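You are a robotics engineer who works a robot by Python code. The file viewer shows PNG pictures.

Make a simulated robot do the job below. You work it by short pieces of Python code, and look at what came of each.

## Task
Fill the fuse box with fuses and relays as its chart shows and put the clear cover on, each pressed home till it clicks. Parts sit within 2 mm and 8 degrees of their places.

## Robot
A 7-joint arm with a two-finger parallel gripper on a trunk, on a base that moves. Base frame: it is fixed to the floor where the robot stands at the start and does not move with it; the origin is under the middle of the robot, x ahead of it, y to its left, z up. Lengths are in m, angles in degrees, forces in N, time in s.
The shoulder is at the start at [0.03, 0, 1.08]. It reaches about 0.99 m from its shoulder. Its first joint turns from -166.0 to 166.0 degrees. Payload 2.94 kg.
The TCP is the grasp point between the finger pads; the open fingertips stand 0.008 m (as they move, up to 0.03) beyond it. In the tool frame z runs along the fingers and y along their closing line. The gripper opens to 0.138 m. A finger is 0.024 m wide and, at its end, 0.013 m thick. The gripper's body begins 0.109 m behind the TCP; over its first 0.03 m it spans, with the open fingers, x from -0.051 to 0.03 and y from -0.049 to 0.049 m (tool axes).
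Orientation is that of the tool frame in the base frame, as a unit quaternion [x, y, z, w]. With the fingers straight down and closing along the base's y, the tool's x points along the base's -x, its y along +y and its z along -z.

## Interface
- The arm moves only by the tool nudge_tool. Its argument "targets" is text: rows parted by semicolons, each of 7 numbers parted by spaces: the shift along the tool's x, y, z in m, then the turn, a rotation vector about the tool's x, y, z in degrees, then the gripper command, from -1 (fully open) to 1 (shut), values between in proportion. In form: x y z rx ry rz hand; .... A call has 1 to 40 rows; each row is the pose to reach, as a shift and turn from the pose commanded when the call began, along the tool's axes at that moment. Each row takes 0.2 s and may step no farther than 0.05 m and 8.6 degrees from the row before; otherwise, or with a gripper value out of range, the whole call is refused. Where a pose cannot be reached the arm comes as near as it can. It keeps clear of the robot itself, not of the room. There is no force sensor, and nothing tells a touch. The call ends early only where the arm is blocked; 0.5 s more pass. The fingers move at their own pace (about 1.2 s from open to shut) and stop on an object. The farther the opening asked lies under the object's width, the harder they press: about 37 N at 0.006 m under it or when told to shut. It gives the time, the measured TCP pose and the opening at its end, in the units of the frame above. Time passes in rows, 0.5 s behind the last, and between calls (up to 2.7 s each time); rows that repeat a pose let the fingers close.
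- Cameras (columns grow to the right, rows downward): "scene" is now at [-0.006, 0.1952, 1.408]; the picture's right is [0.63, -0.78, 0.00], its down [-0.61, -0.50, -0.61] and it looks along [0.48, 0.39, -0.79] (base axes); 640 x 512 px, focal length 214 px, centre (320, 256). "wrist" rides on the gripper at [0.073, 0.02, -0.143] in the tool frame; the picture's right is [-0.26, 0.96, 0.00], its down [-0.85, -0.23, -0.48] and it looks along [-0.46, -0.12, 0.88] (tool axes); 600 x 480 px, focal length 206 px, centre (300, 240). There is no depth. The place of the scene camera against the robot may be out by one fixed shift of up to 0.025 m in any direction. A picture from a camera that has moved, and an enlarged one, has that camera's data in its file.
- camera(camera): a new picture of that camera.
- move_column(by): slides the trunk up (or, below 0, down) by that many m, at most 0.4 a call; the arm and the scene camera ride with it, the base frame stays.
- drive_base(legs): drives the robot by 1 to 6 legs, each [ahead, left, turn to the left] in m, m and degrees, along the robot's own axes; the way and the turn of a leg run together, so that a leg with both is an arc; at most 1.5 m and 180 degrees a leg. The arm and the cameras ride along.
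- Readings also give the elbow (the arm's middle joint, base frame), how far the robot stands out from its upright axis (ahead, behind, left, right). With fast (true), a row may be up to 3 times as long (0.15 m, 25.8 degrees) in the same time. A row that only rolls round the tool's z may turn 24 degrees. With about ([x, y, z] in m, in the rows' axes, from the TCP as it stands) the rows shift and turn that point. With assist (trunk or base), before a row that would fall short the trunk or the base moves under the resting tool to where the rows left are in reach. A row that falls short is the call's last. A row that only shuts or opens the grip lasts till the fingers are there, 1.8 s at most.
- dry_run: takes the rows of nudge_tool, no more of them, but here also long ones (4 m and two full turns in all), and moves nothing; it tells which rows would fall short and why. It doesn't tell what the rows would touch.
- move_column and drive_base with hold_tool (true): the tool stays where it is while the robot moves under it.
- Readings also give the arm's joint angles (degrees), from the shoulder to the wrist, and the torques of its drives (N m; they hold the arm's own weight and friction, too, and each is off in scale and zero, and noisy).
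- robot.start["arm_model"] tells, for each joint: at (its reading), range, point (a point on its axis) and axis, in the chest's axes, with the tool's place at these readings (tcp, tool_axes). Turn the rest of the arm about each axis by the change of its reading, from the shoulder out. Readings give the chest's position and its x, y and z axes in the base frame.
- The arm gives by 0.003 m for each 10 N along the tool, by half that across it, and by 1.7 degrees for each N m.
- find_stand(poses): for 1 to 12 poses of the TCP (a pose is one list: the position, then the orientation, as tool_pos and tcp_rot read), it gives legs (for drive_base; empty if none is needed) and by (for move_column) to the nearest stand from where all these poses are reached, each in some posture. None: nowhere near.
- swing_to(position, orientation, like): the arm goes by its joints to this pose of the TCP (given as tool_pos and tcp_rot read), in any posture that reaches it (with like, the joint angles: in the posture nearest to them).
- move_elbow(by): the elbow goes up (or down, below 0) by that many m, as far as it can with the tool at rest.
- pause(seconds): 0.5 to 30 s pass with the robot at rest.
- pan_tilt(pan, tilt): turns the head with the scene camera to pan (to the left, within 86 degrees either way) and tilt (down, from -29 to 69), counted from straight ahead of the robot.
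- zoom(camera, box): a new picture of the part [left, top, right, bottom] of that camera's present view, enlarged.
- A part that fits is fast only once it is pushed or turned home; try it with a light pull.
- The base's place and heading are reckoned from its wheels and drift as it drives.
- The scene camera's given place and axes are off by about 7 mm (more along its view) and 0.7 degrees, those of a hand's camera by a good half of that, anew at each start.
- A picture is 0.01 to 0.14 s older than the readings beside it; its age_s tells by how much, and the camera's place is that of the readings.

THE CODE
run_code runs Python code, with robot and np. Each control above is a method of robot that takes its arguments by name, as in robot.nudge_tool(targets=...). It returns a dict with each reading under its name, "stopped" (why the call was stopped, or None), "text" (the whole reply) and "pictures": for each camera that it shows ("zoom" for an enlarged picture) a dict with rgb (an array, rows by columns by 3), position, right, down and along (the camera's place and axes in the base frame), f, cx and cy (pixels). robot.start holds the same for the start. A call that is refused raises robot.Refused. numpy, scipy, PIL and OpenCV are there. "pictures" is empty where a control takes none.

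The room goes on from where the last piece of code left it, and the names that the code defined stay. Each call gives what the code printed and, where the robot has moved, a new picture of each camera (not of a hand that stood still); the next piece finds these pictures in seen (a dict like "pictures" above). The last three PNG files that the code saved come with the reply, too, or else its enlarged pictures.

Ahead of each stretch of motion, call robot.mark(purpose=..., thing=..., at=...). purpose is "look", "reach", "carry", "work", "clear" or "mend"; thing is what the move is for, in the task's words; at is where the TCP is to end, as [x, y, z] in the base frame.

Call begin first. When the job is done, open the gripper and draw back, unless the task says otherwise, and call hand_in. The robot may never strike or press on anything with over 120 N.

Request:
begin()

```text
The code runs in /workdir/runs/start0.
time_s: 0.0
tool_pos: [0.2201, 0.3726, 1.1008]
tcp_rot: [0.006, 1.0, -0.009, -0.008]
gripper_width: 0.138
joint angles: [-36.9, 8.1, 28.8, 98.1, -3.6, 76.2, 67.3]
joint torques: [-0.17, -10.91, 0.12, -7.93, -0.02, 0.05, -0.02]
elbow: [0.0826, 0.0604, 1.4333]
trunk travel left (down, up): [-0.3, 0.154]
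robot x, y, heading: [0.0021, -0.0041, 0.2]
stands out: [0.283, 0.283, 0.468, 0.283]
chest position: [-0.0008, -0.0002, 1.0802]
chest axes: [[1.0, 0.0, 0.0], [0.0, 1.0, 0.0], [0.0, 0.0, 1.0]]
head pan, tilt: [39.1, 52.1]
at 0 s; pictures: scene, wrist
```

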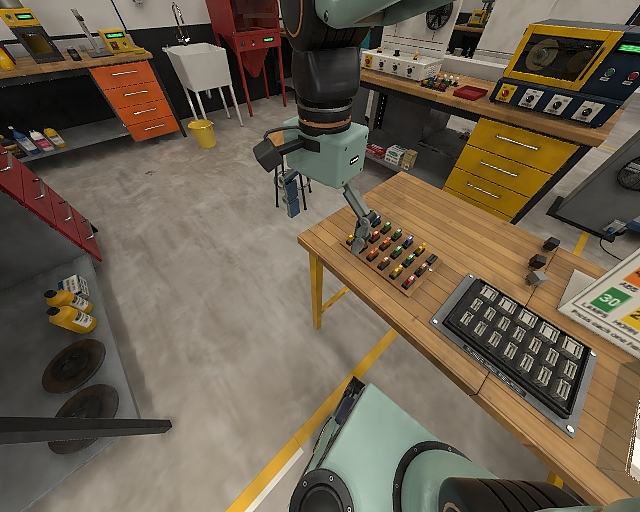

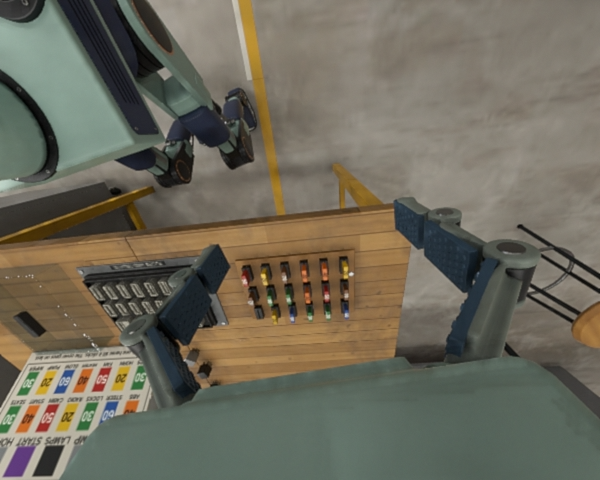

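```python
import json
print({k:v for k,v in robot.start.items() if k not in('pictures',)})
for k,p in robot.start['pictures'].items():
    print(k,{a:b for a,b in p.items() if a!='rgb'})
```

```text
{'stopped': None, 'text': 'time_s: 0.0\ntool_pos: [0.2201, 0.3726, 1.1008]\ntcp_rot: [0.006, 1.0, -0.009, -0.008]\ngripper_width: 0.138\njoint angles: [-36.9, 8.1, 28.8, 98.1, -3.6, 76.2, 67.3]\njoint torques: [-0.17, -10.91, 0.12, -7.93, -0.02, 0.05, -0.02]\nelbow: [0.0826, 0.0604, 1.4333]\ntrunk travel left (down, up): [-0.3, 0.154]\nrobot x, y, heading: [0.0021, -0.0041, 0.2]\nstands out: [0.283, 0.283, 0.468, 0.283]\nchest position: [-0.0008, -0.0002, 1.0802]\nchest axes: [[1.0, 0.0, 0.0], [0.0, 1.0, 0.0], [0.0, 0.0, 1.0]]\nhead pan, tilt: [39.1, 52.1]', 'time_s': 0.0, 'tool_pos': [0.2201, 0.3726, 1.1008], 'tcp_rot': [0.006, 1.0, -0.009, -0.008], 'gripper_width': 0.138, 'joint angles': [-36.9, 8.1, 28.8, 98.1, -3.6, 76.2, 67.3], 'joint torques': [-0.17, -10.91, 0.12, -7.93, -0.02, 0.05, -0.02], 'elbow': [0.0826, 0.0604, 1.4333], 'trunk travel left (down, up)': [-0.3, 0.154], 'robot x, y, heading': [0.0021, -0.0041, 0.2], 'stands out': [0.283, 0.283, 0.468, 0.283], 'chest position': [-0.0008, -0.0002, 1.0802], 'chest axes': [[1.0, 0.0, 0.0], [0.0, 1.0, 0.0], [0.0, 0.0, 1.0]], 'head pan, tilt': [39.1, 52.1], 'arm_model': {'at': [-36.91, 8.07, 28.82, 98.12, -3.63, 76.18, 67.25], 'range': [[-164.0, 164.0], [-84.0, 118.0], [-147.0, 147.0], [2.0, 147.0], [-164.0, 164.0], [-115.0, 115.0], [-172.0, 172.0]], 'point': [[0.03, 0.0, -0.14], [0.03, 0.0, 0.0], [0.0421, 0.0091, 0.1069], [0.0843, 0.0614, 0.3522], [0.1331, 0.1678, 0.3559], [0.2245, 0.3785, 0.2936], [0.2234, 0.3772, 0.2236]], 'axis': [[0.0, 0.0, -1.0], [-0.6005, 0.7996, 0.0], [0.1123, 0.0843, 0.9901], [-0.9077, 0.414, 0.0677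], [0.3843, 0.8854, -0.2616], [-0.9166, 0.3998, 0.0067], [-0.0155, -0.0189, -0.9997]], 'slides': [False, False, False, False, False, False, False], 'tcp': [0.2203, 0.3733, 0.0217], 'tool_axes': [[-0.9998, 0.0144, 0.0152], [0.0141, 0.9997, -0.0191], [-0.0155, -0.0189, -0.9997]]}}
scene {'position': array([-0.006 ,  0.1952,  1.408 ]), 'right': array([ 0.6309, -0.7759,  0.    ]), 'down': array([-0.6118, -0.4975, -0.615 ]), 'along': array([ 0.4771,  0.388 , -0.7886]), 'f': 214.5, 'cx': 320.0, 'cy': 256.0, 'age_s': 0.048}
wrist {'position': array([0.1506, 0.3984, 1.2459]), 'right': array([ 0.274 ,  0.9614, -0.0221]), 'down': array([ 0.8526, -0.2322,  0.468 ]), 'along': array([ 0.4449, -0.147 , -0.8835]), 'f': 205.7, 'cx': 300.0, 'cy': 240.0, 'age_s': 0.041}
at 0 s; pictures: none, as the robot has not moved
```

```python
from PIL import Image
robot.mark(purpose="look", thing="fuse box and chart", at=[0.2201,0.3726,1.1008])
r=robot.pan_tilt(pan=-10,tilt=52)
print(r['text'])
p=r['pictures'].get('scene') or robot.camera(camera='scene')['pictures']['scene']
print({a:b for a,b in p.items() if a!='rgb'})
```

```text
time_s: 2.2
tool_pos: [0.2201, 0.3726, 1.1008]
tcp_rot: [0.006, 1.0, -0.009, -0.008]
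gripper_width: 0.138
joint angles: [-36.9, 8.1, 28.8, 98.1, -3.6, 76.2, 67.3]
joint torques: [-0.01, -10.96, 0.22, -7.77, -0.03, 0.05, -0.03]
elbow: [0.0826, 0.0604, 1.4333]
trunk travel left (down, up): [-0.3, 0.154]
robot x, y, heading: [0.0021, -0.0041, 0.2]
stands out: [0.283, 0.283, 0.468, 0.283]
chest position: [-0.0008, -0.0002, 1.0802]
chest axes: [[1.0, 0.0, 0.0], [0.0, 1.0, 0.0], [0.0, 0.0, 1.0]]
head pan, tilt: [-9.9, 52.0]
{'position': array([0.014 , 0.1185, 1.4081]), 'right': array([-0.1725, -0.985 ,  0.    ]), 'down': array([-0.7764,  0.1359, -0.6154]), 'along': array([ 0.6062, -0.1061, -0.7882]), 'f': 214.5, 'cx': 320.0, 'cy': 256.0, 'age_s': 0.02}
at 2 s; pictures: scene, wrist
```

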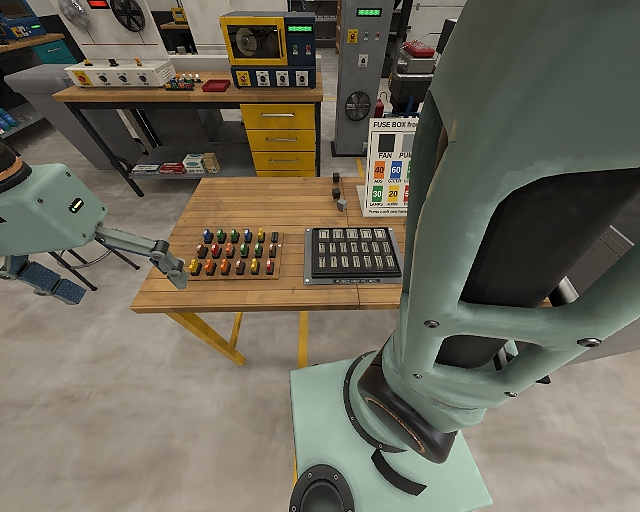

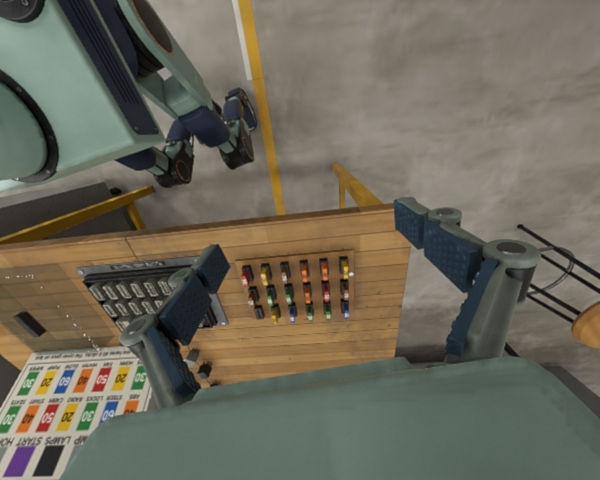

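```python
def sv(p,name):
    Image.fromarray(p['rgb']).save(name)
def zoom(cam,box,name=None):
    r=robot.zoom(camera=cam,box=box)
    p=r['pictures']['zoom']
    if name: sv(p,name)
    return p
z1=zoom('scene',[180,205,300,301],'a.png')
z2=zoom('scene',[295,205,415,301],'b.png')
z3=zoom('wrist',[0,330,180,480],'c.png')
print({a:b for a,b in z1.items() if a!='rgb'},z1['rgb'].shape)
```

```text
{'position': array([0.014 , 0.1185, 1.4081]), 'right': array([-0.1725, -0.985 ,  0.    ]), 'down': array([-0.7764,  0.1359, -0.6154]), 'along': array([ 0.6062, -0.1061, -0.7882]), 'f': 1143.9, 'cx': 746.7, 'cy': 272.0, 'age_s': 0.02} (512, 640, 3)
at 2 s; pictures: a.png, b.png, c.png
```

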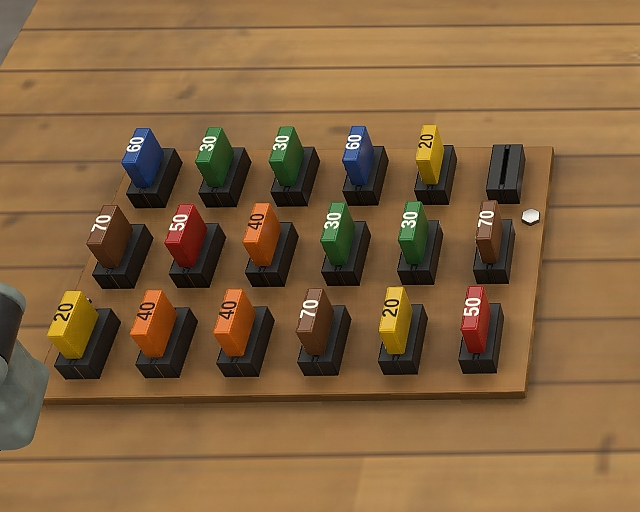

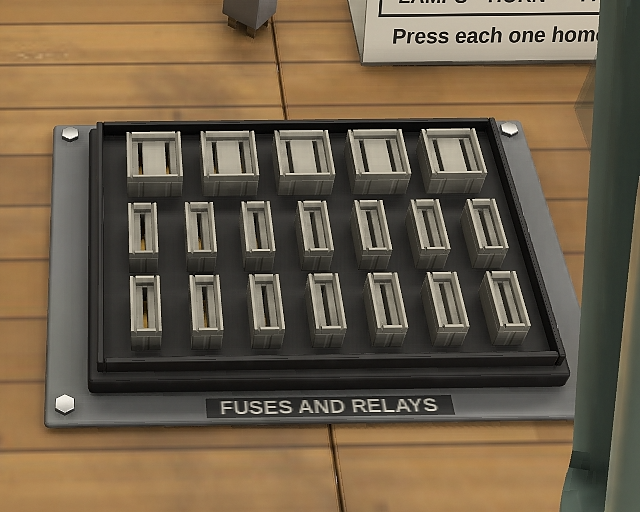

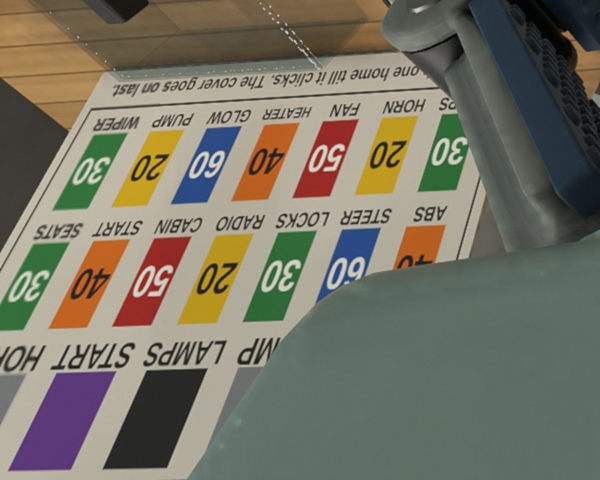

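```python
z1=zoom('scene',[320,110,440,220],'a.png')
z2=zoom('wrist',[0,240,160,370],'b.png')
z3=zoom('wrist',[150,320,250,400],'c.png')
```

```text
at 2 s; pictures: a.png, b.png, c.png
```

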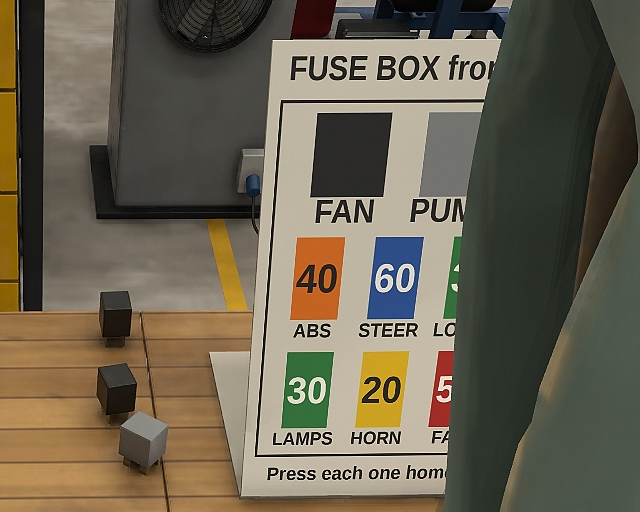

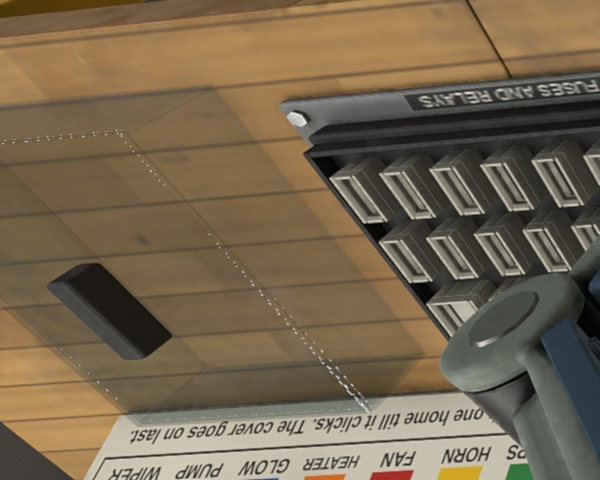

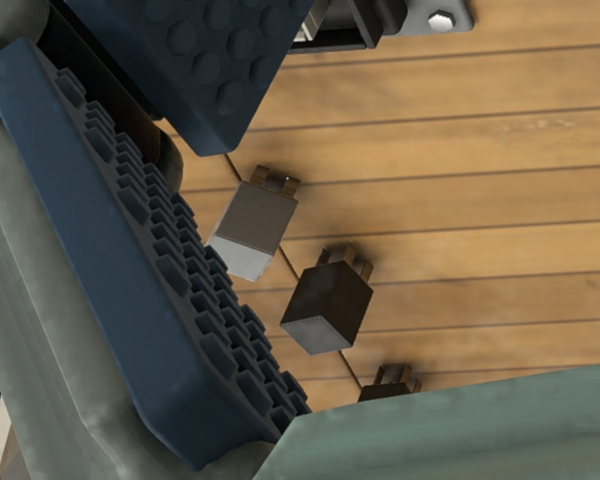

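```python
from scipy.spatial.transform import Rotation as Rot
np.set_printoptions(precision=4,suppress=True,linewidth=150)
def ray(p,u,v):
    d=p['along']+p['right']*(u-p['cx'])/p['f']+p['down']*(v-p['cy'])/p['f']
    return np.array(p['position']),d/np.linalg.norm(d)
def onz(p,u,v,z):
    o,d=ray(p,u,v); return o+d*(z-o[2])/d[2]
def proj(p,X):
    d=np.asarray(X)-p['position']
    return np.stack([p['cx']+p['f']*(d@p['right'])/(d@p['along']),p['cy']+p['f']*(d@p['down'])/(d@p['along'])],-1)
def tri(obs):
    A=np.zeros((3,3));b=np.zeros(3)
    for p,u,v in obs:
        o,d=ray(p,u,v);M=np.eye(3)-np.outer(d,d);A+=M;b+=M@o
    X=np.linalg.solve(A,b)
    return X,[float(np.linalg.norm(np.cross(X-ray(p,u,v)[0],ray(p,u,v)[1]))) for p,u,v in obs]
S_tray=zoom('scene',[180,205,300,301]);S_box=zoom('scene',[295,205,415,301]);S_rel=z1;W_cov=z2;W_rel=z3
W_tray=zoom('wrist',[225,235,365,347],'a.png')
print(tri([(S_box,70,133),(W_rel,441,19)]))
W_box=zoom('wrist',[70,240,240,376],'b.png')
S_r=zoom('scene',[520,200,640,330],'c.png')
```

```text
(array([0.5361, 0.0678, 0.8724]), [0.007833138840092197, 0.007833138840092343])
at 2 s; pictures: a.png, b.png, c.png
```

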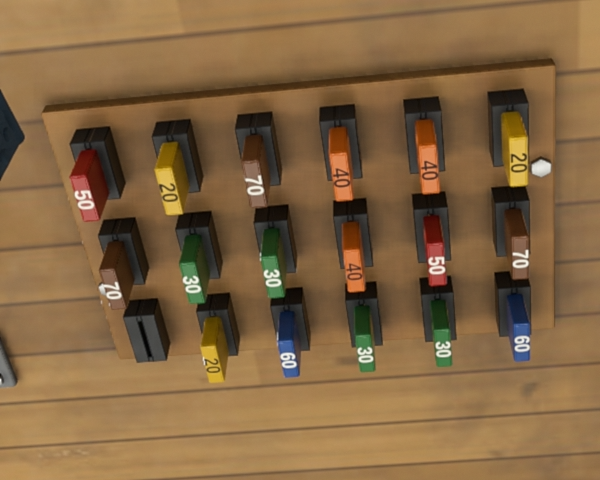

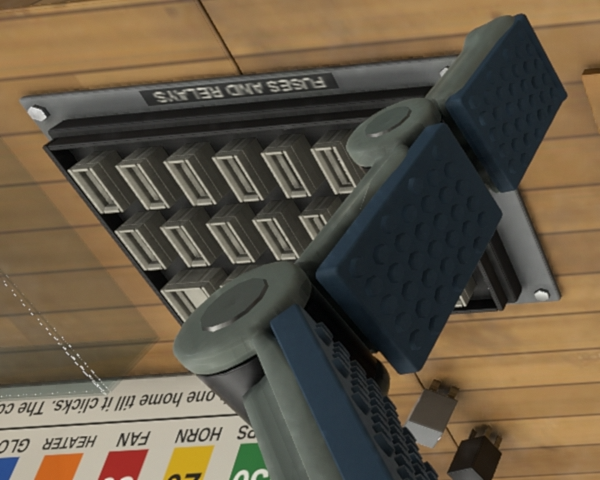

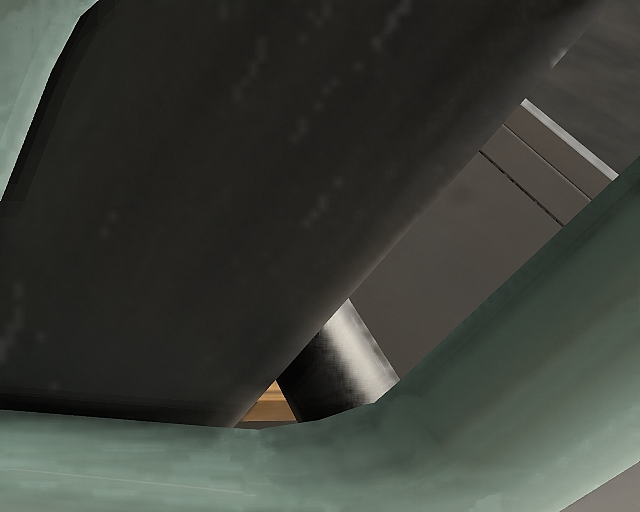

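```python
S0=robot.start['pictures']['scene']; W0=robot.start['pictures']['wrist']; S1=p
robot.mark(purpose="look", thing="relays and cover", at=[0.2201,0.3726,1.1008])
r=robot.pan_tilt(pan=30,tilt=62)
S2=robot.camera(camera='scene')['pictures']['scene']
print({a:b for a,b in S2.items() if a!='rgb'})
```

```text
{'position': array([-0.0107,  0.1749,  1.3929]), 'right': array([ 0.4993, -0.8664,  0.    ]), 'down': array([-0.7643, -0.4405, -0.4709]), 'along': array([ 0.408 ,  0.2351, -0.8822]), 'f': 214.5, 'cx': 320.0, 'cy': 256.0, 'age_s': 0.036}
at 5 s; pictures: scene, wrist
```

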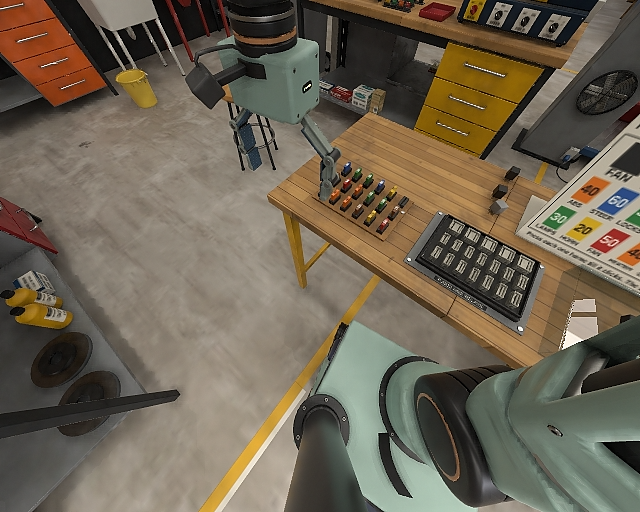

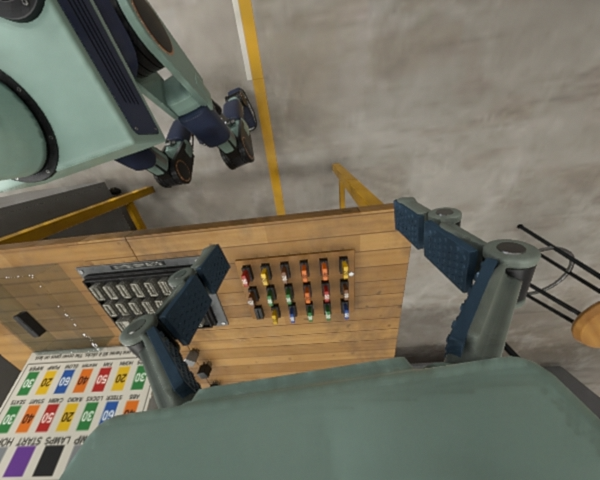

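```python
S2_box=zoom('scene',[395,200,555,340],'a.png')
S2_r=zoom('scene',[460,130,640,274],'b.png')
S2_c=zoom('scene',[510,250,640,370],'c.png')
S2_tray=zoom('scene',[305,150,425,246])
```

```text
at 5 s; pictures: a.png, b.png, c.png
```

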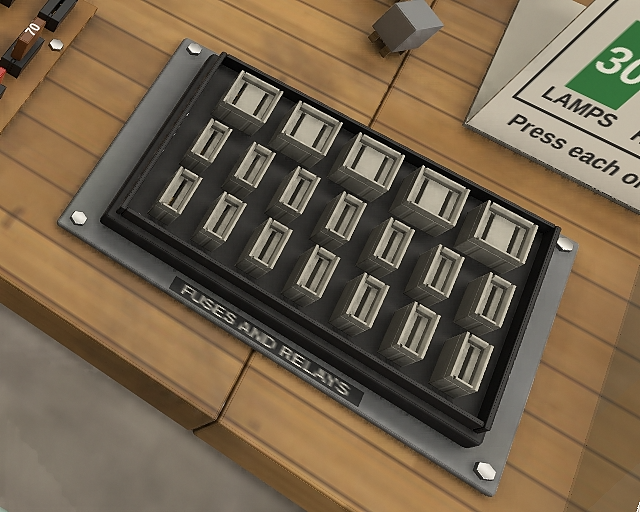

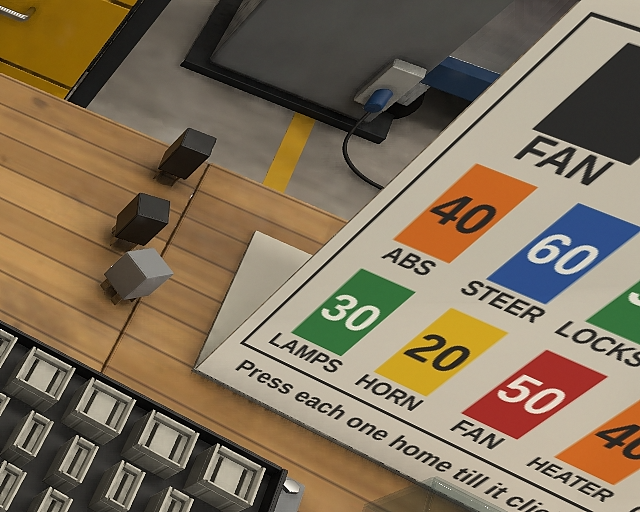

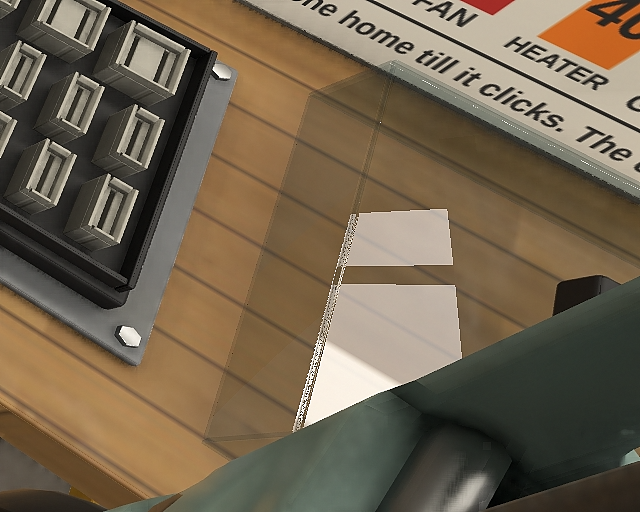

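```python
pairs={'f20_nl':[(S_tray,69,304),(W_tray,518,164)],'f60_fl':[(S_tray,139,142),(W_tray,521,346)],'f50_nr':[(S_tray,474,305),(W_tray,86,199)],'f20_fr':[(S_tray,429,139),(W_tray,214,367)],
'traycorner_nr':[(S_tray,526,392),(W_tray,43,111)],'bolt_fl':[(S_box,70,133),(W_box,541,294)],'bolt_nr':[(S2_box,485,470),(W_box,37,114)],'bolt_fl2':[(S2_box,194,47),(W_box,541,294)]}
for k,o in pairs.items(): print(k,tri(o))
for z in (0.86,0.87,0.88):
    print(z,[onz(S2_box,u,v,z) for u,v in [(79,217),(194,47),(565,243),(485,470)]])
    print(z,[onz(S_box,u,v,z) for u,v in [(65,403),(70,133),(510,129)]], onz(W_box,37,114,z),onz(W_box,541,294,z))
_=zoom('scene',[370,0,520,50],'a.png')
```

```text
f20_nl (array([0.4224, 0.41  , 0.9163]), [0.008342385335501544, 0.008342385335501662])
f60_fl (array([0.5446, 0.3918, 0.9127]), [0.00787190880337355, 0.00787190880337347])
f50_nr (array([0.3936, 0.2008, 0.9075]), [0.006767773357612586, 0.006767773357612612])
f20_fr (array([0.524 , 0.2232, 0.9069]), [0.007364034567169002, 0.007364034567169378])
traycorner_nr (array([0.3589, 0.1809, 0.8704]), [0.005928024708569811, 0.0059280247085697875])
bolt_fl (array([0.5353, 0.0679, 0.8734]), [0.007727466904663879, 0.007727466904664175])
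bolt_nr (array([ 0.2921, -0.184 ,  0.8709]), [0.0050153233315434614, 0.005015323331543382])
bolt_fl2 (array([0.5327, 0.0691, 0.8752]), [0.007159340812488241, 0.007159340812488214])
0.86 [array([0.3509, 0.096 , 0.86  ]), array([0.5594, 0.0644, 0.86  ]), array([ 0.5119, -0.2273,  0.86  ]), array([ 0.3042, -0.1947,  0.86  ])]
0.86 [array([0.3508, 0.0983, 0.86  ]), array([0.5595, 0.0662, 0.86  ]), array([ 0.5122, -0.2263,  0.86  ])] [ 0.2911 -0.1951  0.86  ] [0.5378 0.0609 0.86  ]
0.87 [array([0.3441, 0.0975, 0.87  ]), array([0.5487, 0.0665, 0.87  ]), array([ 0.5021, -0.2197,  0.87  ]), array([ 0.2983, -0.1877,  0.87  ])]
0.87 [array([0.3446, 0.0986, 0.87  ]), array([0.5496, 0.0671, 0.87  ]), array([ 0.5031, -0.22  ,  0.87  ])] [ 0.2875 -0.1797  0.87  ] [0.5278 0.0697 0.87  ]
0.88 [array([0.3373, 0.0989, 0.88  ]), array([0.538 , 0.0686, 0.88  ]), array([ 0.4923, -0.2122,  0.88  ]), array([ 0.2924, -0.1808,  0.88  ])]
0.88 [array([0.3385, 0.099 , 0.88  ]), array([0.5396, 0.0681, 0.88  ]), array([ 0.494 , -0.2137,  0.88  ])] [ 0.2839 -0.1643  0.88  ] [0.5177 0.0784 0.88  ]
at 5 s; pictures: a.png
```

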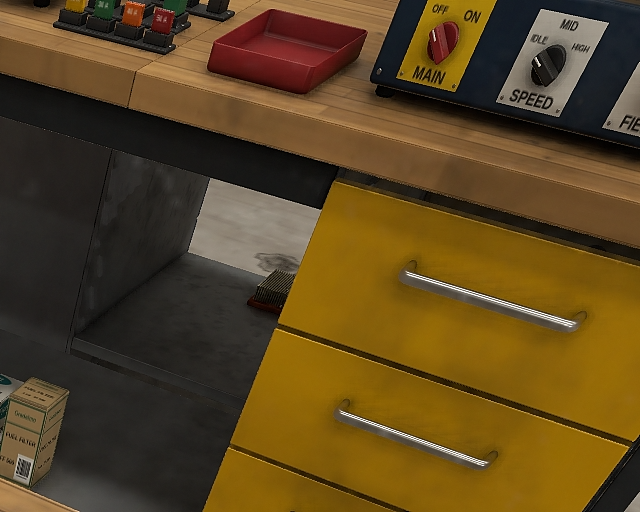

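```python
def RY(yaw): return Rot.from_euler('z',yaw,degrees=True)*Rot.from_quat([0,1,0,0])
class St: pass
st=St(); st.p=np.array(robot.start['tool_pos']); st.R=Rot.from_quat(robot.start['tcp_rot']); st.g=0.138; st.log=[]; st.last=r
def gc(w): return float(np.clip(1-w/0.069,-1,1))
def send(poses,upd=0.0,**kw):
    rows=[]
    for P,R,w in poses:
        d=st.R.inv().apply(P-st.p); rv=(st.R.inv()*R).as_rotvec(degrees=True)
        rows.append(' '.join('%.5f'%x for x in [*d,*rv,gc(w)]))
    r=robot.nudge_tool(targets='; '.join(rows),**kw)
    st.p=np.array(poses[-1][0],float); st.R=poses[-1][1]; st.g=poses[-1][2]
    mp=np.array(r['tool_pos']); mR=Rot.from_quat(r['tcp_rot'])
    st.log.append(dict(rows=rows,cp=st.p.copy(),cR=st.R,mp=mp,mR=mR,w=r['gripper_width'],stopped=r['stopped'],q=r['joint angles'],tq=r['joint torques'],t=r['time_s']))
    print('t',r['time_s'],'pos',mp,'err mm',(mp-st.p)*1000,'rot err',(mR*st.R.inv()).as_rotvec(degrees=True).round(2),'w',r['gripper_width'],'stop',r['stopped'])
    st.last=r
    return r
def path(wps,v=0.04,vend=None,rmax=7.5,rnd=0.03):
    # wps: list of (pos,R,width[,speed per row]); rounded corners, eased ends
    pts=[(st.p,st.R,st.g,v)]+[(np.array(w[0],float),w[1],w[2],(w[3] if len(w)>3 else v)) for w in wps]
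    D=[];
    for a,b in zip(pts[:-1],pts[1:]):
        L=max(np.linalg.norm(b[0]-a[0]),1e-6); ang=(a[1].inv()*b[1]).magnitude()*180/np.pi
        n=max(int(max(L,ang/rmax*b[3])/0.001),2)
        for i in range(n):
            s=(i+1)/n
            D.append((a[0]+s*(b[0]-a[0]),a[1]*Rot.from_rotvec(s*(a[1].inv()*b[1]).as_rotvec()),a[2]+s*(b[2]-a[2]),b[3],max(L,ang/rmax*b[3])/n))
    P=np.array([st.p]+[d[0] for d in D]); N=len(P)
    k=int(rnd/0.001); Q=P.copy()
    for i in range(N):
        h=min(k,i//2,(N-1-i)//2)
        if h>0: Q[i]=P[i-h:i+h+1].mean(0)
    ds=np.array([d[4] for d in D]); vm=np.array([d[3] for d in D]); acc=0.02
    vv=np.concatenate([[0.006],vm]); vv[-1]=min(vv[-1],0.004)
    for i in range(1,N): vv[i]=min(vv[i],np.sqrt(vv[i-1]**2+2*acc*ds[i-1]))
    for i in range(N-2,-1,-1): vv[i]=min(vv[i],np.sqrt(vv[i+1]**2+2*acc*ds[i]))
    T=np.concatenate([[0],np.cumsum(ds/(0.5*(vv[1:]+vv[:-1])))])
    n=int(np.ceil(T[-1])); out=[]
    for j in range(1,n+1):
        i=min(np.searchsorted(T,T[-1]*j/n-1e-9),N-1); i=max(i,1)
        out.append((Q[i],D[i-1][1],D[i-1][2]))
    return out
def go(wps,v=0.04,rnd=0.03,extra=(),**kw):
    return send(path(wps,v=v,rnd=rnd)+list(extra),**kw)
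views=[]
def wview(r=None):
    p=robot.camera(camera='wrist')['pictures']['wrist']
    L=st.last
    mp=np.array(L['tool_pos']); mR=Rot.from_quat(L['tcp_rot'])
    return p,mp,mR
def camrel(p,mp,mR):
    return mR.inv().apply(p['position']-mp), mR.inv().apply(np.array([p['right'],p['down'],p['along']]))
print(camrel(W0,st.p,st.R))
# full-resolution tiles of the start view for later calibration
def tiles(cam,boxes): return [zoom(cam,b) for b in boxes]
def mosaic(box=(0,0,600,480),s=3,cam='wrist'):
    W,H=(600,480) if cam=='wrist' else (640,512)
    tw,th=W/s,H/s
    nx=int(np.ceil((box[2]-box[0])/tw-1e-6)); ny=int(np.ceil((box[3]-box[1])/th-1e-6))
    x0=min(box[0],W-nx*tw); y0=min(box[1],H-ny*th)
    img=np.zeros((ny*H,nx*W,3),np.uint8); p0=None
    for j in range(ny):
        for i in range(nx):
            q=zoom(cam,[x0+i*tw,y0+j*th,x0+(i+1)*tw,y0+(j+1)*th])
            img[j*H:(j+1)*H,i*W:(i+1)*W]=q['rgb']
            if p0 is None: p0=dict(q)
    p0['rgb']=img
    L=st.last; p0['mp']=np.array(L['tool_pos']); p0['mR']=Rot.from_quat(L['tcp_rot']); p0['w']=L['gripper_width']; p0['cp']=st.p.copy(); p0['cR']=st.R
    return p0
V={}
V['start']=mosaic(s=4)
print(V['start']['rgb'].shape,V['start']['f'],V['start']['cx'],V['start']['cy'])
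pp=path([([0.36,0.325,1.05],RY(-9),0.07)])
print(len(pp))
robot.mark(purpose="reach", thing="40 A fuse", at=[0.36,0.325,1.05])
r=send(pp)
V['A']=mosaic(s=4)
print(camrel(V['A'],V['A']['mp'],V['A']['mR']))
print(r['text'])
Image.fromarray(V['A']['rgb']).resize((1500,1200),Image.LANCZOS).save('a.png')
```

```text
(array([ 0.0721,  0.0223, -0.1444]), array([[-0.2626,  0.9648,  0.0005],
       [-0.8478, -0.2305, -0.4774],
       [-0.4606, -0.1257,  0.8787]]))
(1920, 2400, 3) 822.9 1200.0 960.0
6
t 6.2 pos [0.3601 0.3234 1.0505] err mm [ 0.1 -1.6  0.5] rot err [-0.11  0.12  0.05] w 0.07 stop None
(array([ 0.0727,  0.0209, -0.1438]), array([[-0.2618,  0.9652, -0.001 ],
       [-0.8486, -0.2306, -0.4761],
       [-0.4598, -0.1239,  0.8793]]))
time_s: 6.2
tool_pos: [0.3601, 0.3234, 1.0505]
tcp_rot: [0.078, 0.997, -0.001, -0.001]
gripper_width: 0.07
joint angles: [-27.2, 15.6, 20.8, 96.8, -5.8, 68.8, 58.5]
joint torques: [-0.56, -13.55, 0.74, -7.45, -0.09, -0.05, 0.05]
elbow: [0.1391, 0.0697, 1.4185]
joints allow a turn about the tool's z of: [120.0, -280.0]
trunk travel left (down, up): [-0.3, 0.154]
robot x, y, heading: [0.0021, -0.0041, 0.2]
stands out: [0.413, 0.283, 0.382, 0.283]
chest position: [-0.0008, -0.0002, 1.0802]
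chest axes: [[1.0, 0.0, 0.0], [0.0, 1.0, 0.0], [0.0, 0.0, 1.0]]
head pan, tilt: [30.0, 61.9]
at 6 s; pictures: scene, wrist, a.png
```

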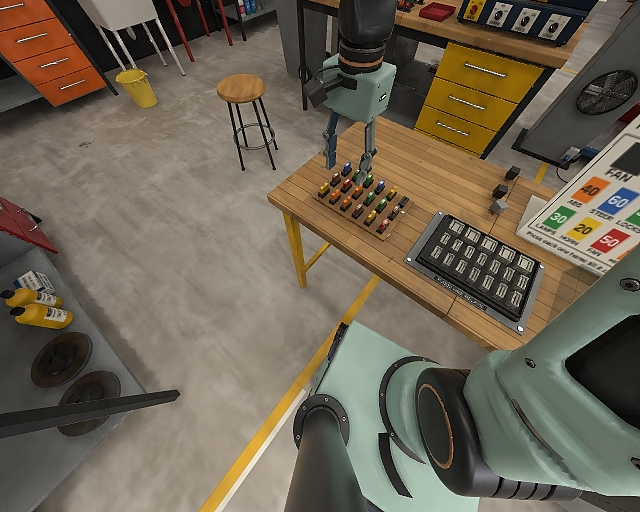

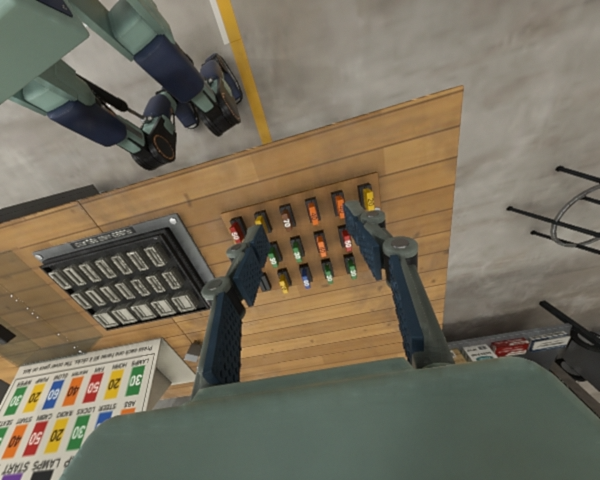

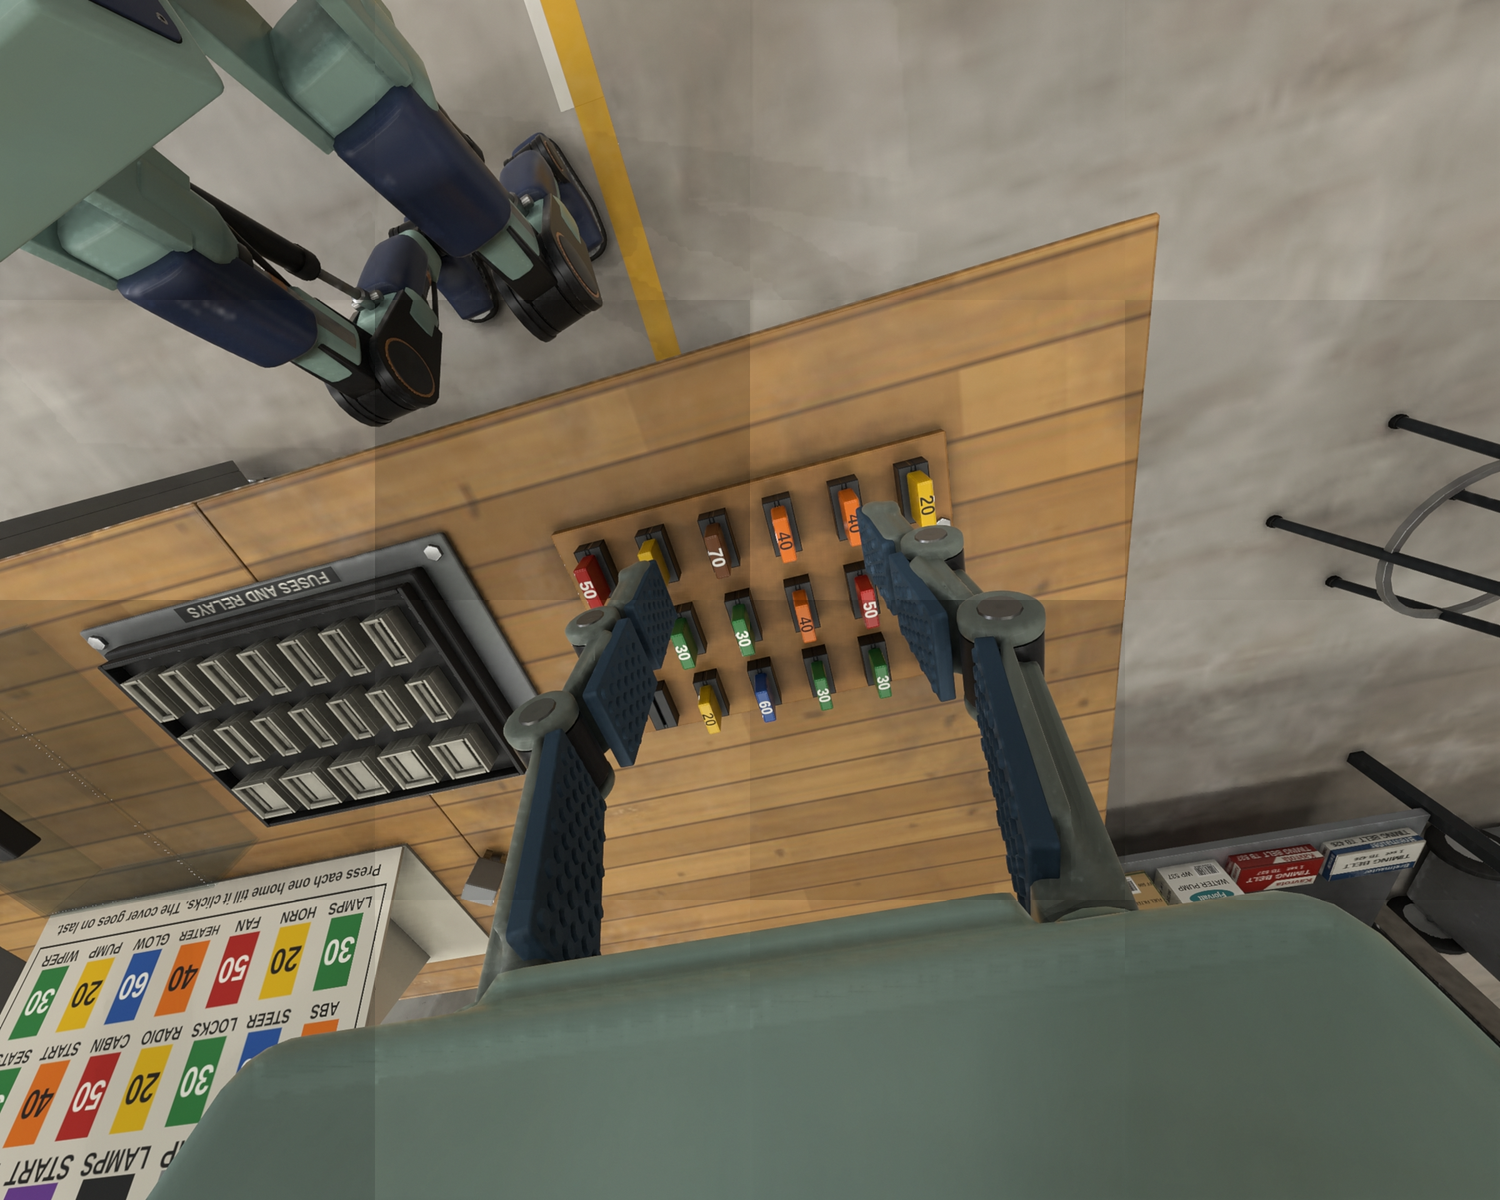

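```python
import cv2
def ortho(p,c,z,size=(0.3,0.2),yaw=-9,res=0.00025,grid=0.02):
    # image up = +x', image right = -y'
    ex=np.array([np.cos(np.radians(yaw)),np.sin(np.radians(yaw)),0]); ey=np.array([-ex[1],ex[0],0])
    W=int(size[0]/res);H=int(size[1]/res)
    uu,vv=np.meshgrid(np.arange(W)+0.5,np.arange(H)+0.5)
    X=np.array([c[0],c[1],z])+(H/2-vv)[...,None]*res*ex+(W/2-uu)[...,None]*res*ey
    m=proj(p,X)-0.5
    im=cv2.remap(p['rgb'],m[...,0].astype(np.float32),m[...,1].astype(np.float32),cv2.INTER_CUBIC)
    return im
def crop(p,X,half=150,s=2):
    u,v=proj(p,np.array(X)); u=int(u);v=int(v)
    im=Image.fromarray(p['rgb']).crop((u-half,v-half,u+half,v+half)).resize((2*half*s,2*half*s),Image.BICUBIC)
    return np.array(im),(u-half,v-half)
o1=ortho(V['start'],(0.46,0.30),0.905,(0.3,0.22),res=0.0004);o2=ortho(V['A'],(0.46,0.30),0.905,(0.3,0.22),res=0.0004);o3=ortho(S_tray,(0.46,0.30),0.905,(0.3,0.22),res=0.0004)
Image.fromarray(np.vstack([np.hstack([o1,o2]),np.hstack([o3,(o1//2+o2//2)])])).save('a.png')
```

```text
at 6 s; pictures: a.png
```

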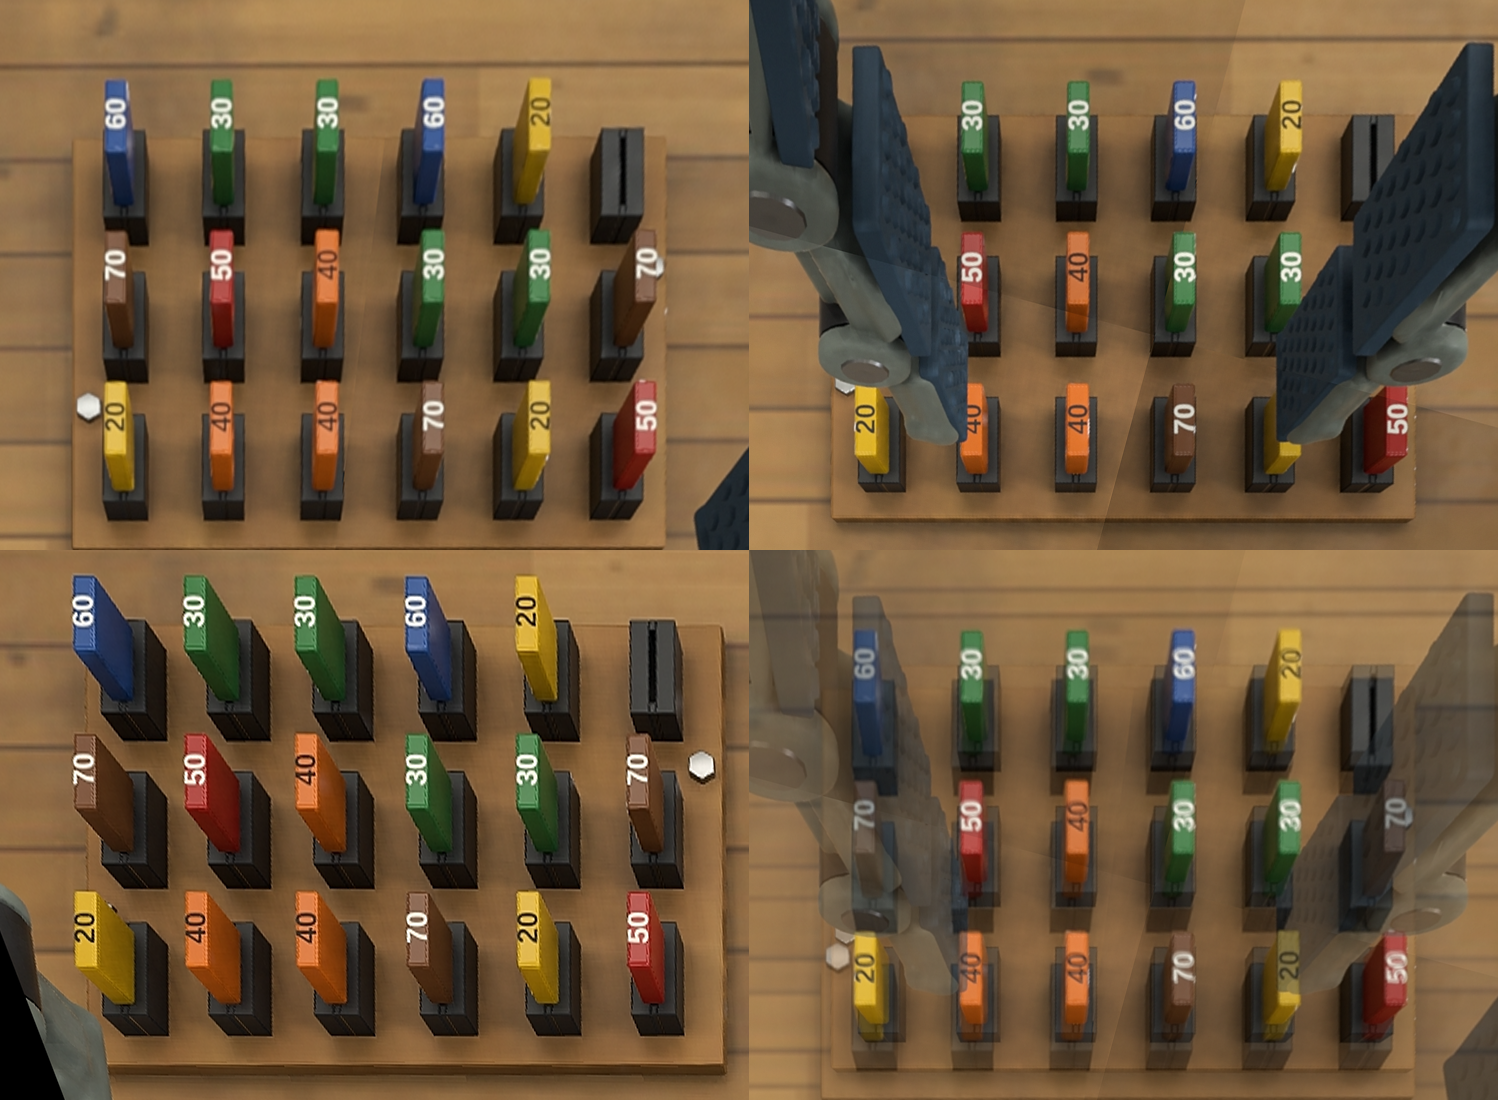

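```python
robot.mark(purpose="reach", thing="40 A fuse", at=[0.4065,0.328,0.962])
r=go([([0.4065,0.329,0.985],RY(-9),0.028),([0.4065,0.329,0.962],RY(-9),0.024)],v=0.035)
V['B']=mosaic(s=4)
print(camrel(V['B'],V['B']['mp'],V['B']['mR']))
Image.fromarray(V['B']['rgb']).resize((1500,1200),Image.LANCZOS).save('a.png')
zb=zoom('wrist',[250,180,350,260],'b.png')
sB=zoom('scene',[300,140,406,225],'c.png')
```

```text
t 7.6 pos [0.4077 0.3292 0.9635] err mm [1.2 0.2 1.5] rot err [0.   0.   0.05] w 0.0245 stop None
(array([ 0.0723,  0.0196, -0.1422]), array([[-0.2625,  0.965 ,  0.0006],
       [-0.8482, -0.2304, -0.4771],
       [-0.4603, -0.1258,  0.8789]]))
at 8 s; pictures: scene, wrist, a.png, b.png, c.png
```

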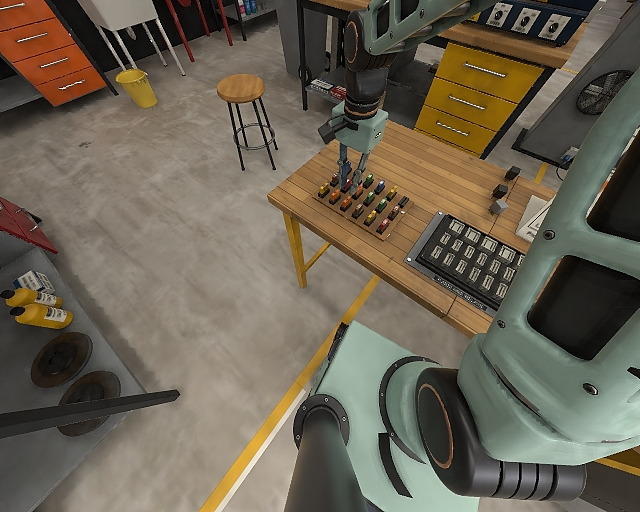

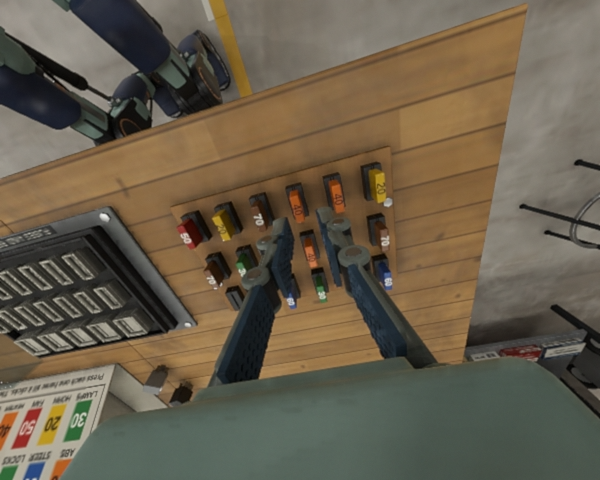

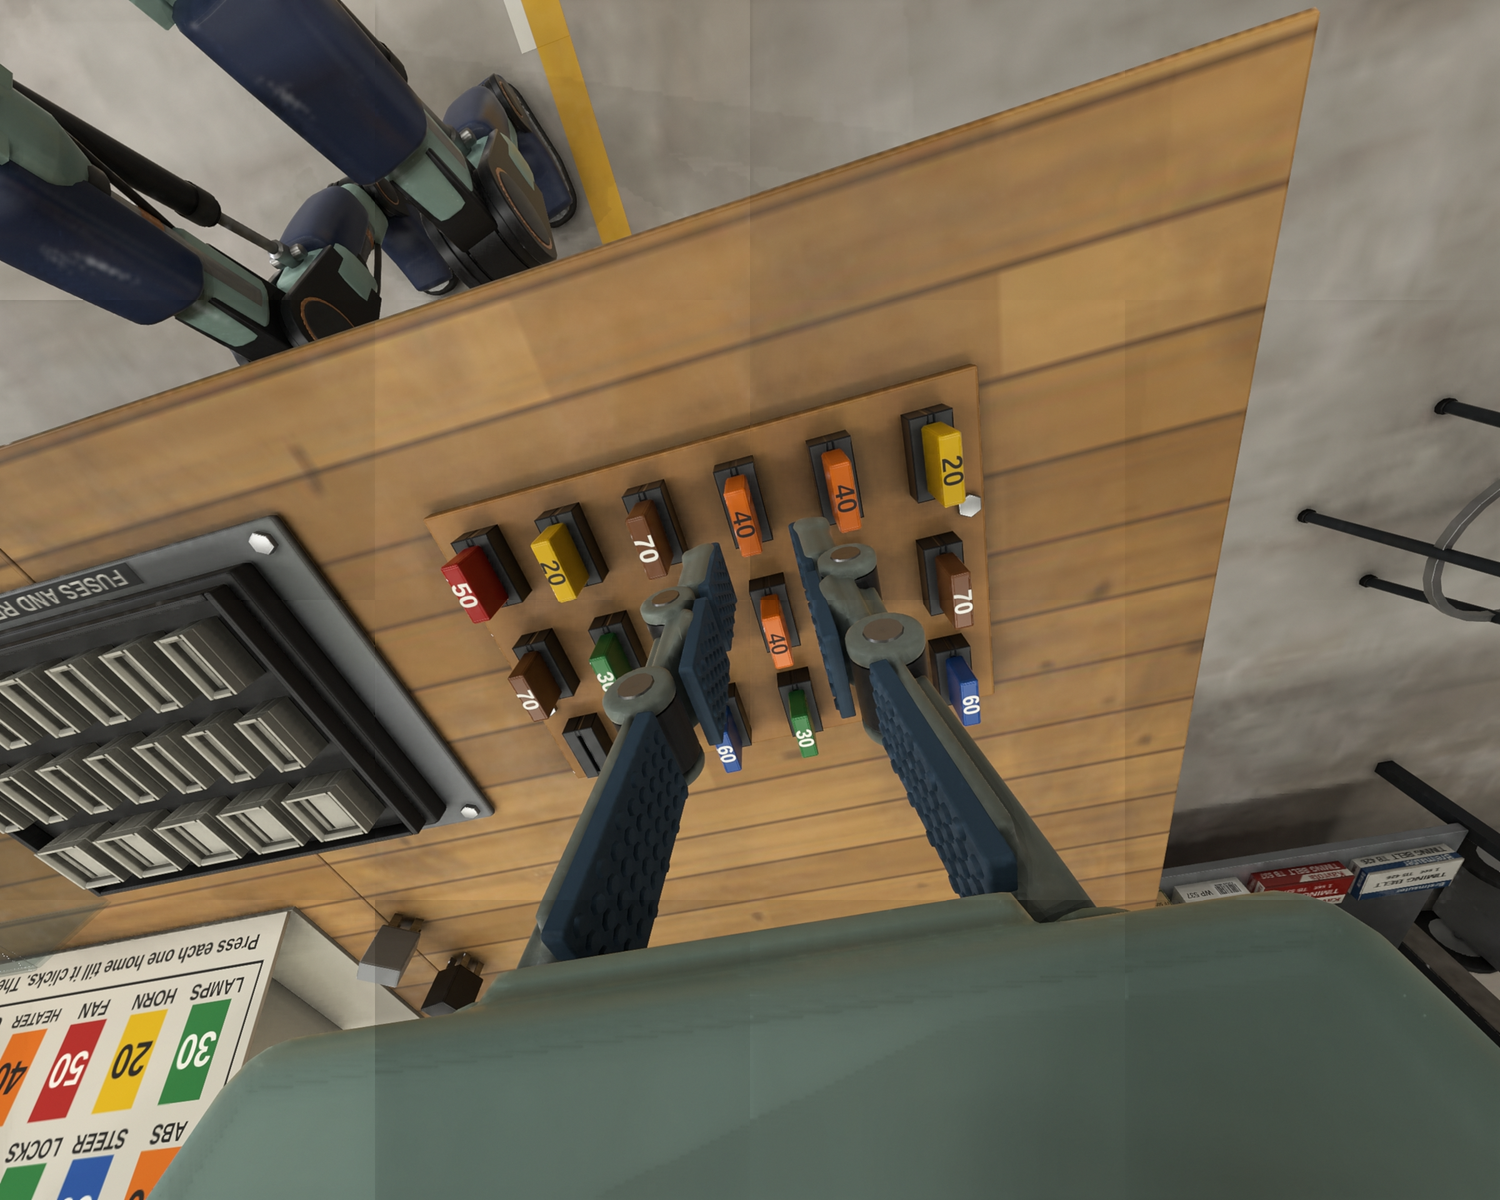

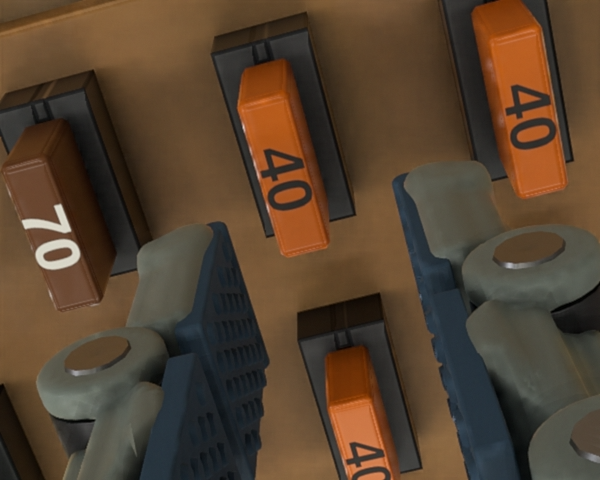

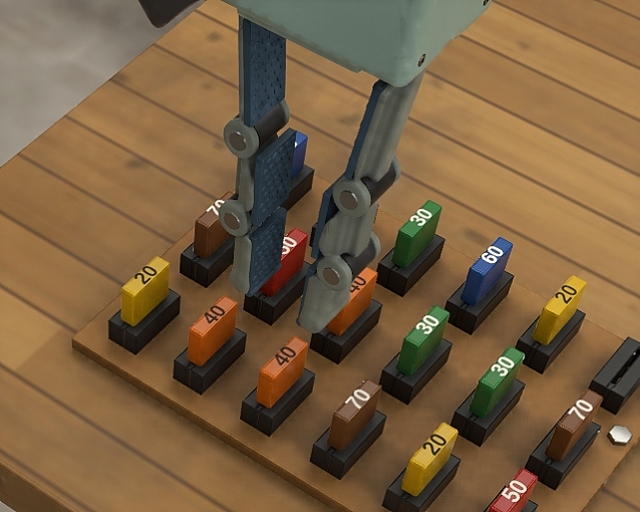

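```python
from PIL import ImageDraw
def cropg(p,u,v,half=70,s=4,step=20):
    u=int(u);v=int(v)
    im=Image.fromarray(p['rgb']).crop((u-half,v-half,u+half,v+half)).resize((2*half*s,2*half*s),Image.BICUBIC)
    d=ImageDraw.Draw(im)
    for x in range((u-half)//step*step+step,u+half,step):
        X=(x-u+half)*s; d.line([X,0,X,8],fill='red'); d.text((X+2,8),str(x),fill='red')
    for y in range((v-half)//step*step+step,v+half,step):
        Y=(y-v+half)*s; d.line([0,Y,8,Y],fill='red'); d.text((10,Y-5),str(y),fill='red')
        for x in range((u-half)//step*step+step,u+half,step):
            X=(x-u+half)*s; d.ellipse([X-1,Y-1,X+1,Y+1],fill='red')
    return np.array(im)
def sheet(ims,n,name):
    h=max(i.shape[0] for i in ims);w=max(i.shape[1] for i in ims)
    rows=(len(ims)+n-1)//n
    o=np.zeros((rows*h,n*w,3),np.uint8)
    for k,i in enumerate(ims): o[k//n*h:k//n*h+i.shape[0],k%n*w:k%n*w+i.shape[1]]=i
    Image.fromarray(o).save(name)
sheet([cropg(V['start'],810,1060,110,3),cropg(V['start'],1700,860,130,3),cropg(V['A'],990,970,110,3),cropg(V['A'],1450,860,110,3)],2,'a.png')
sheet([cropg(V['B'],1100,940,100,4),cropg(V['B'],1330,880,100,4)],2,'b.png')
```

```text
at 8 s; pictures: a.png, b.png
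```

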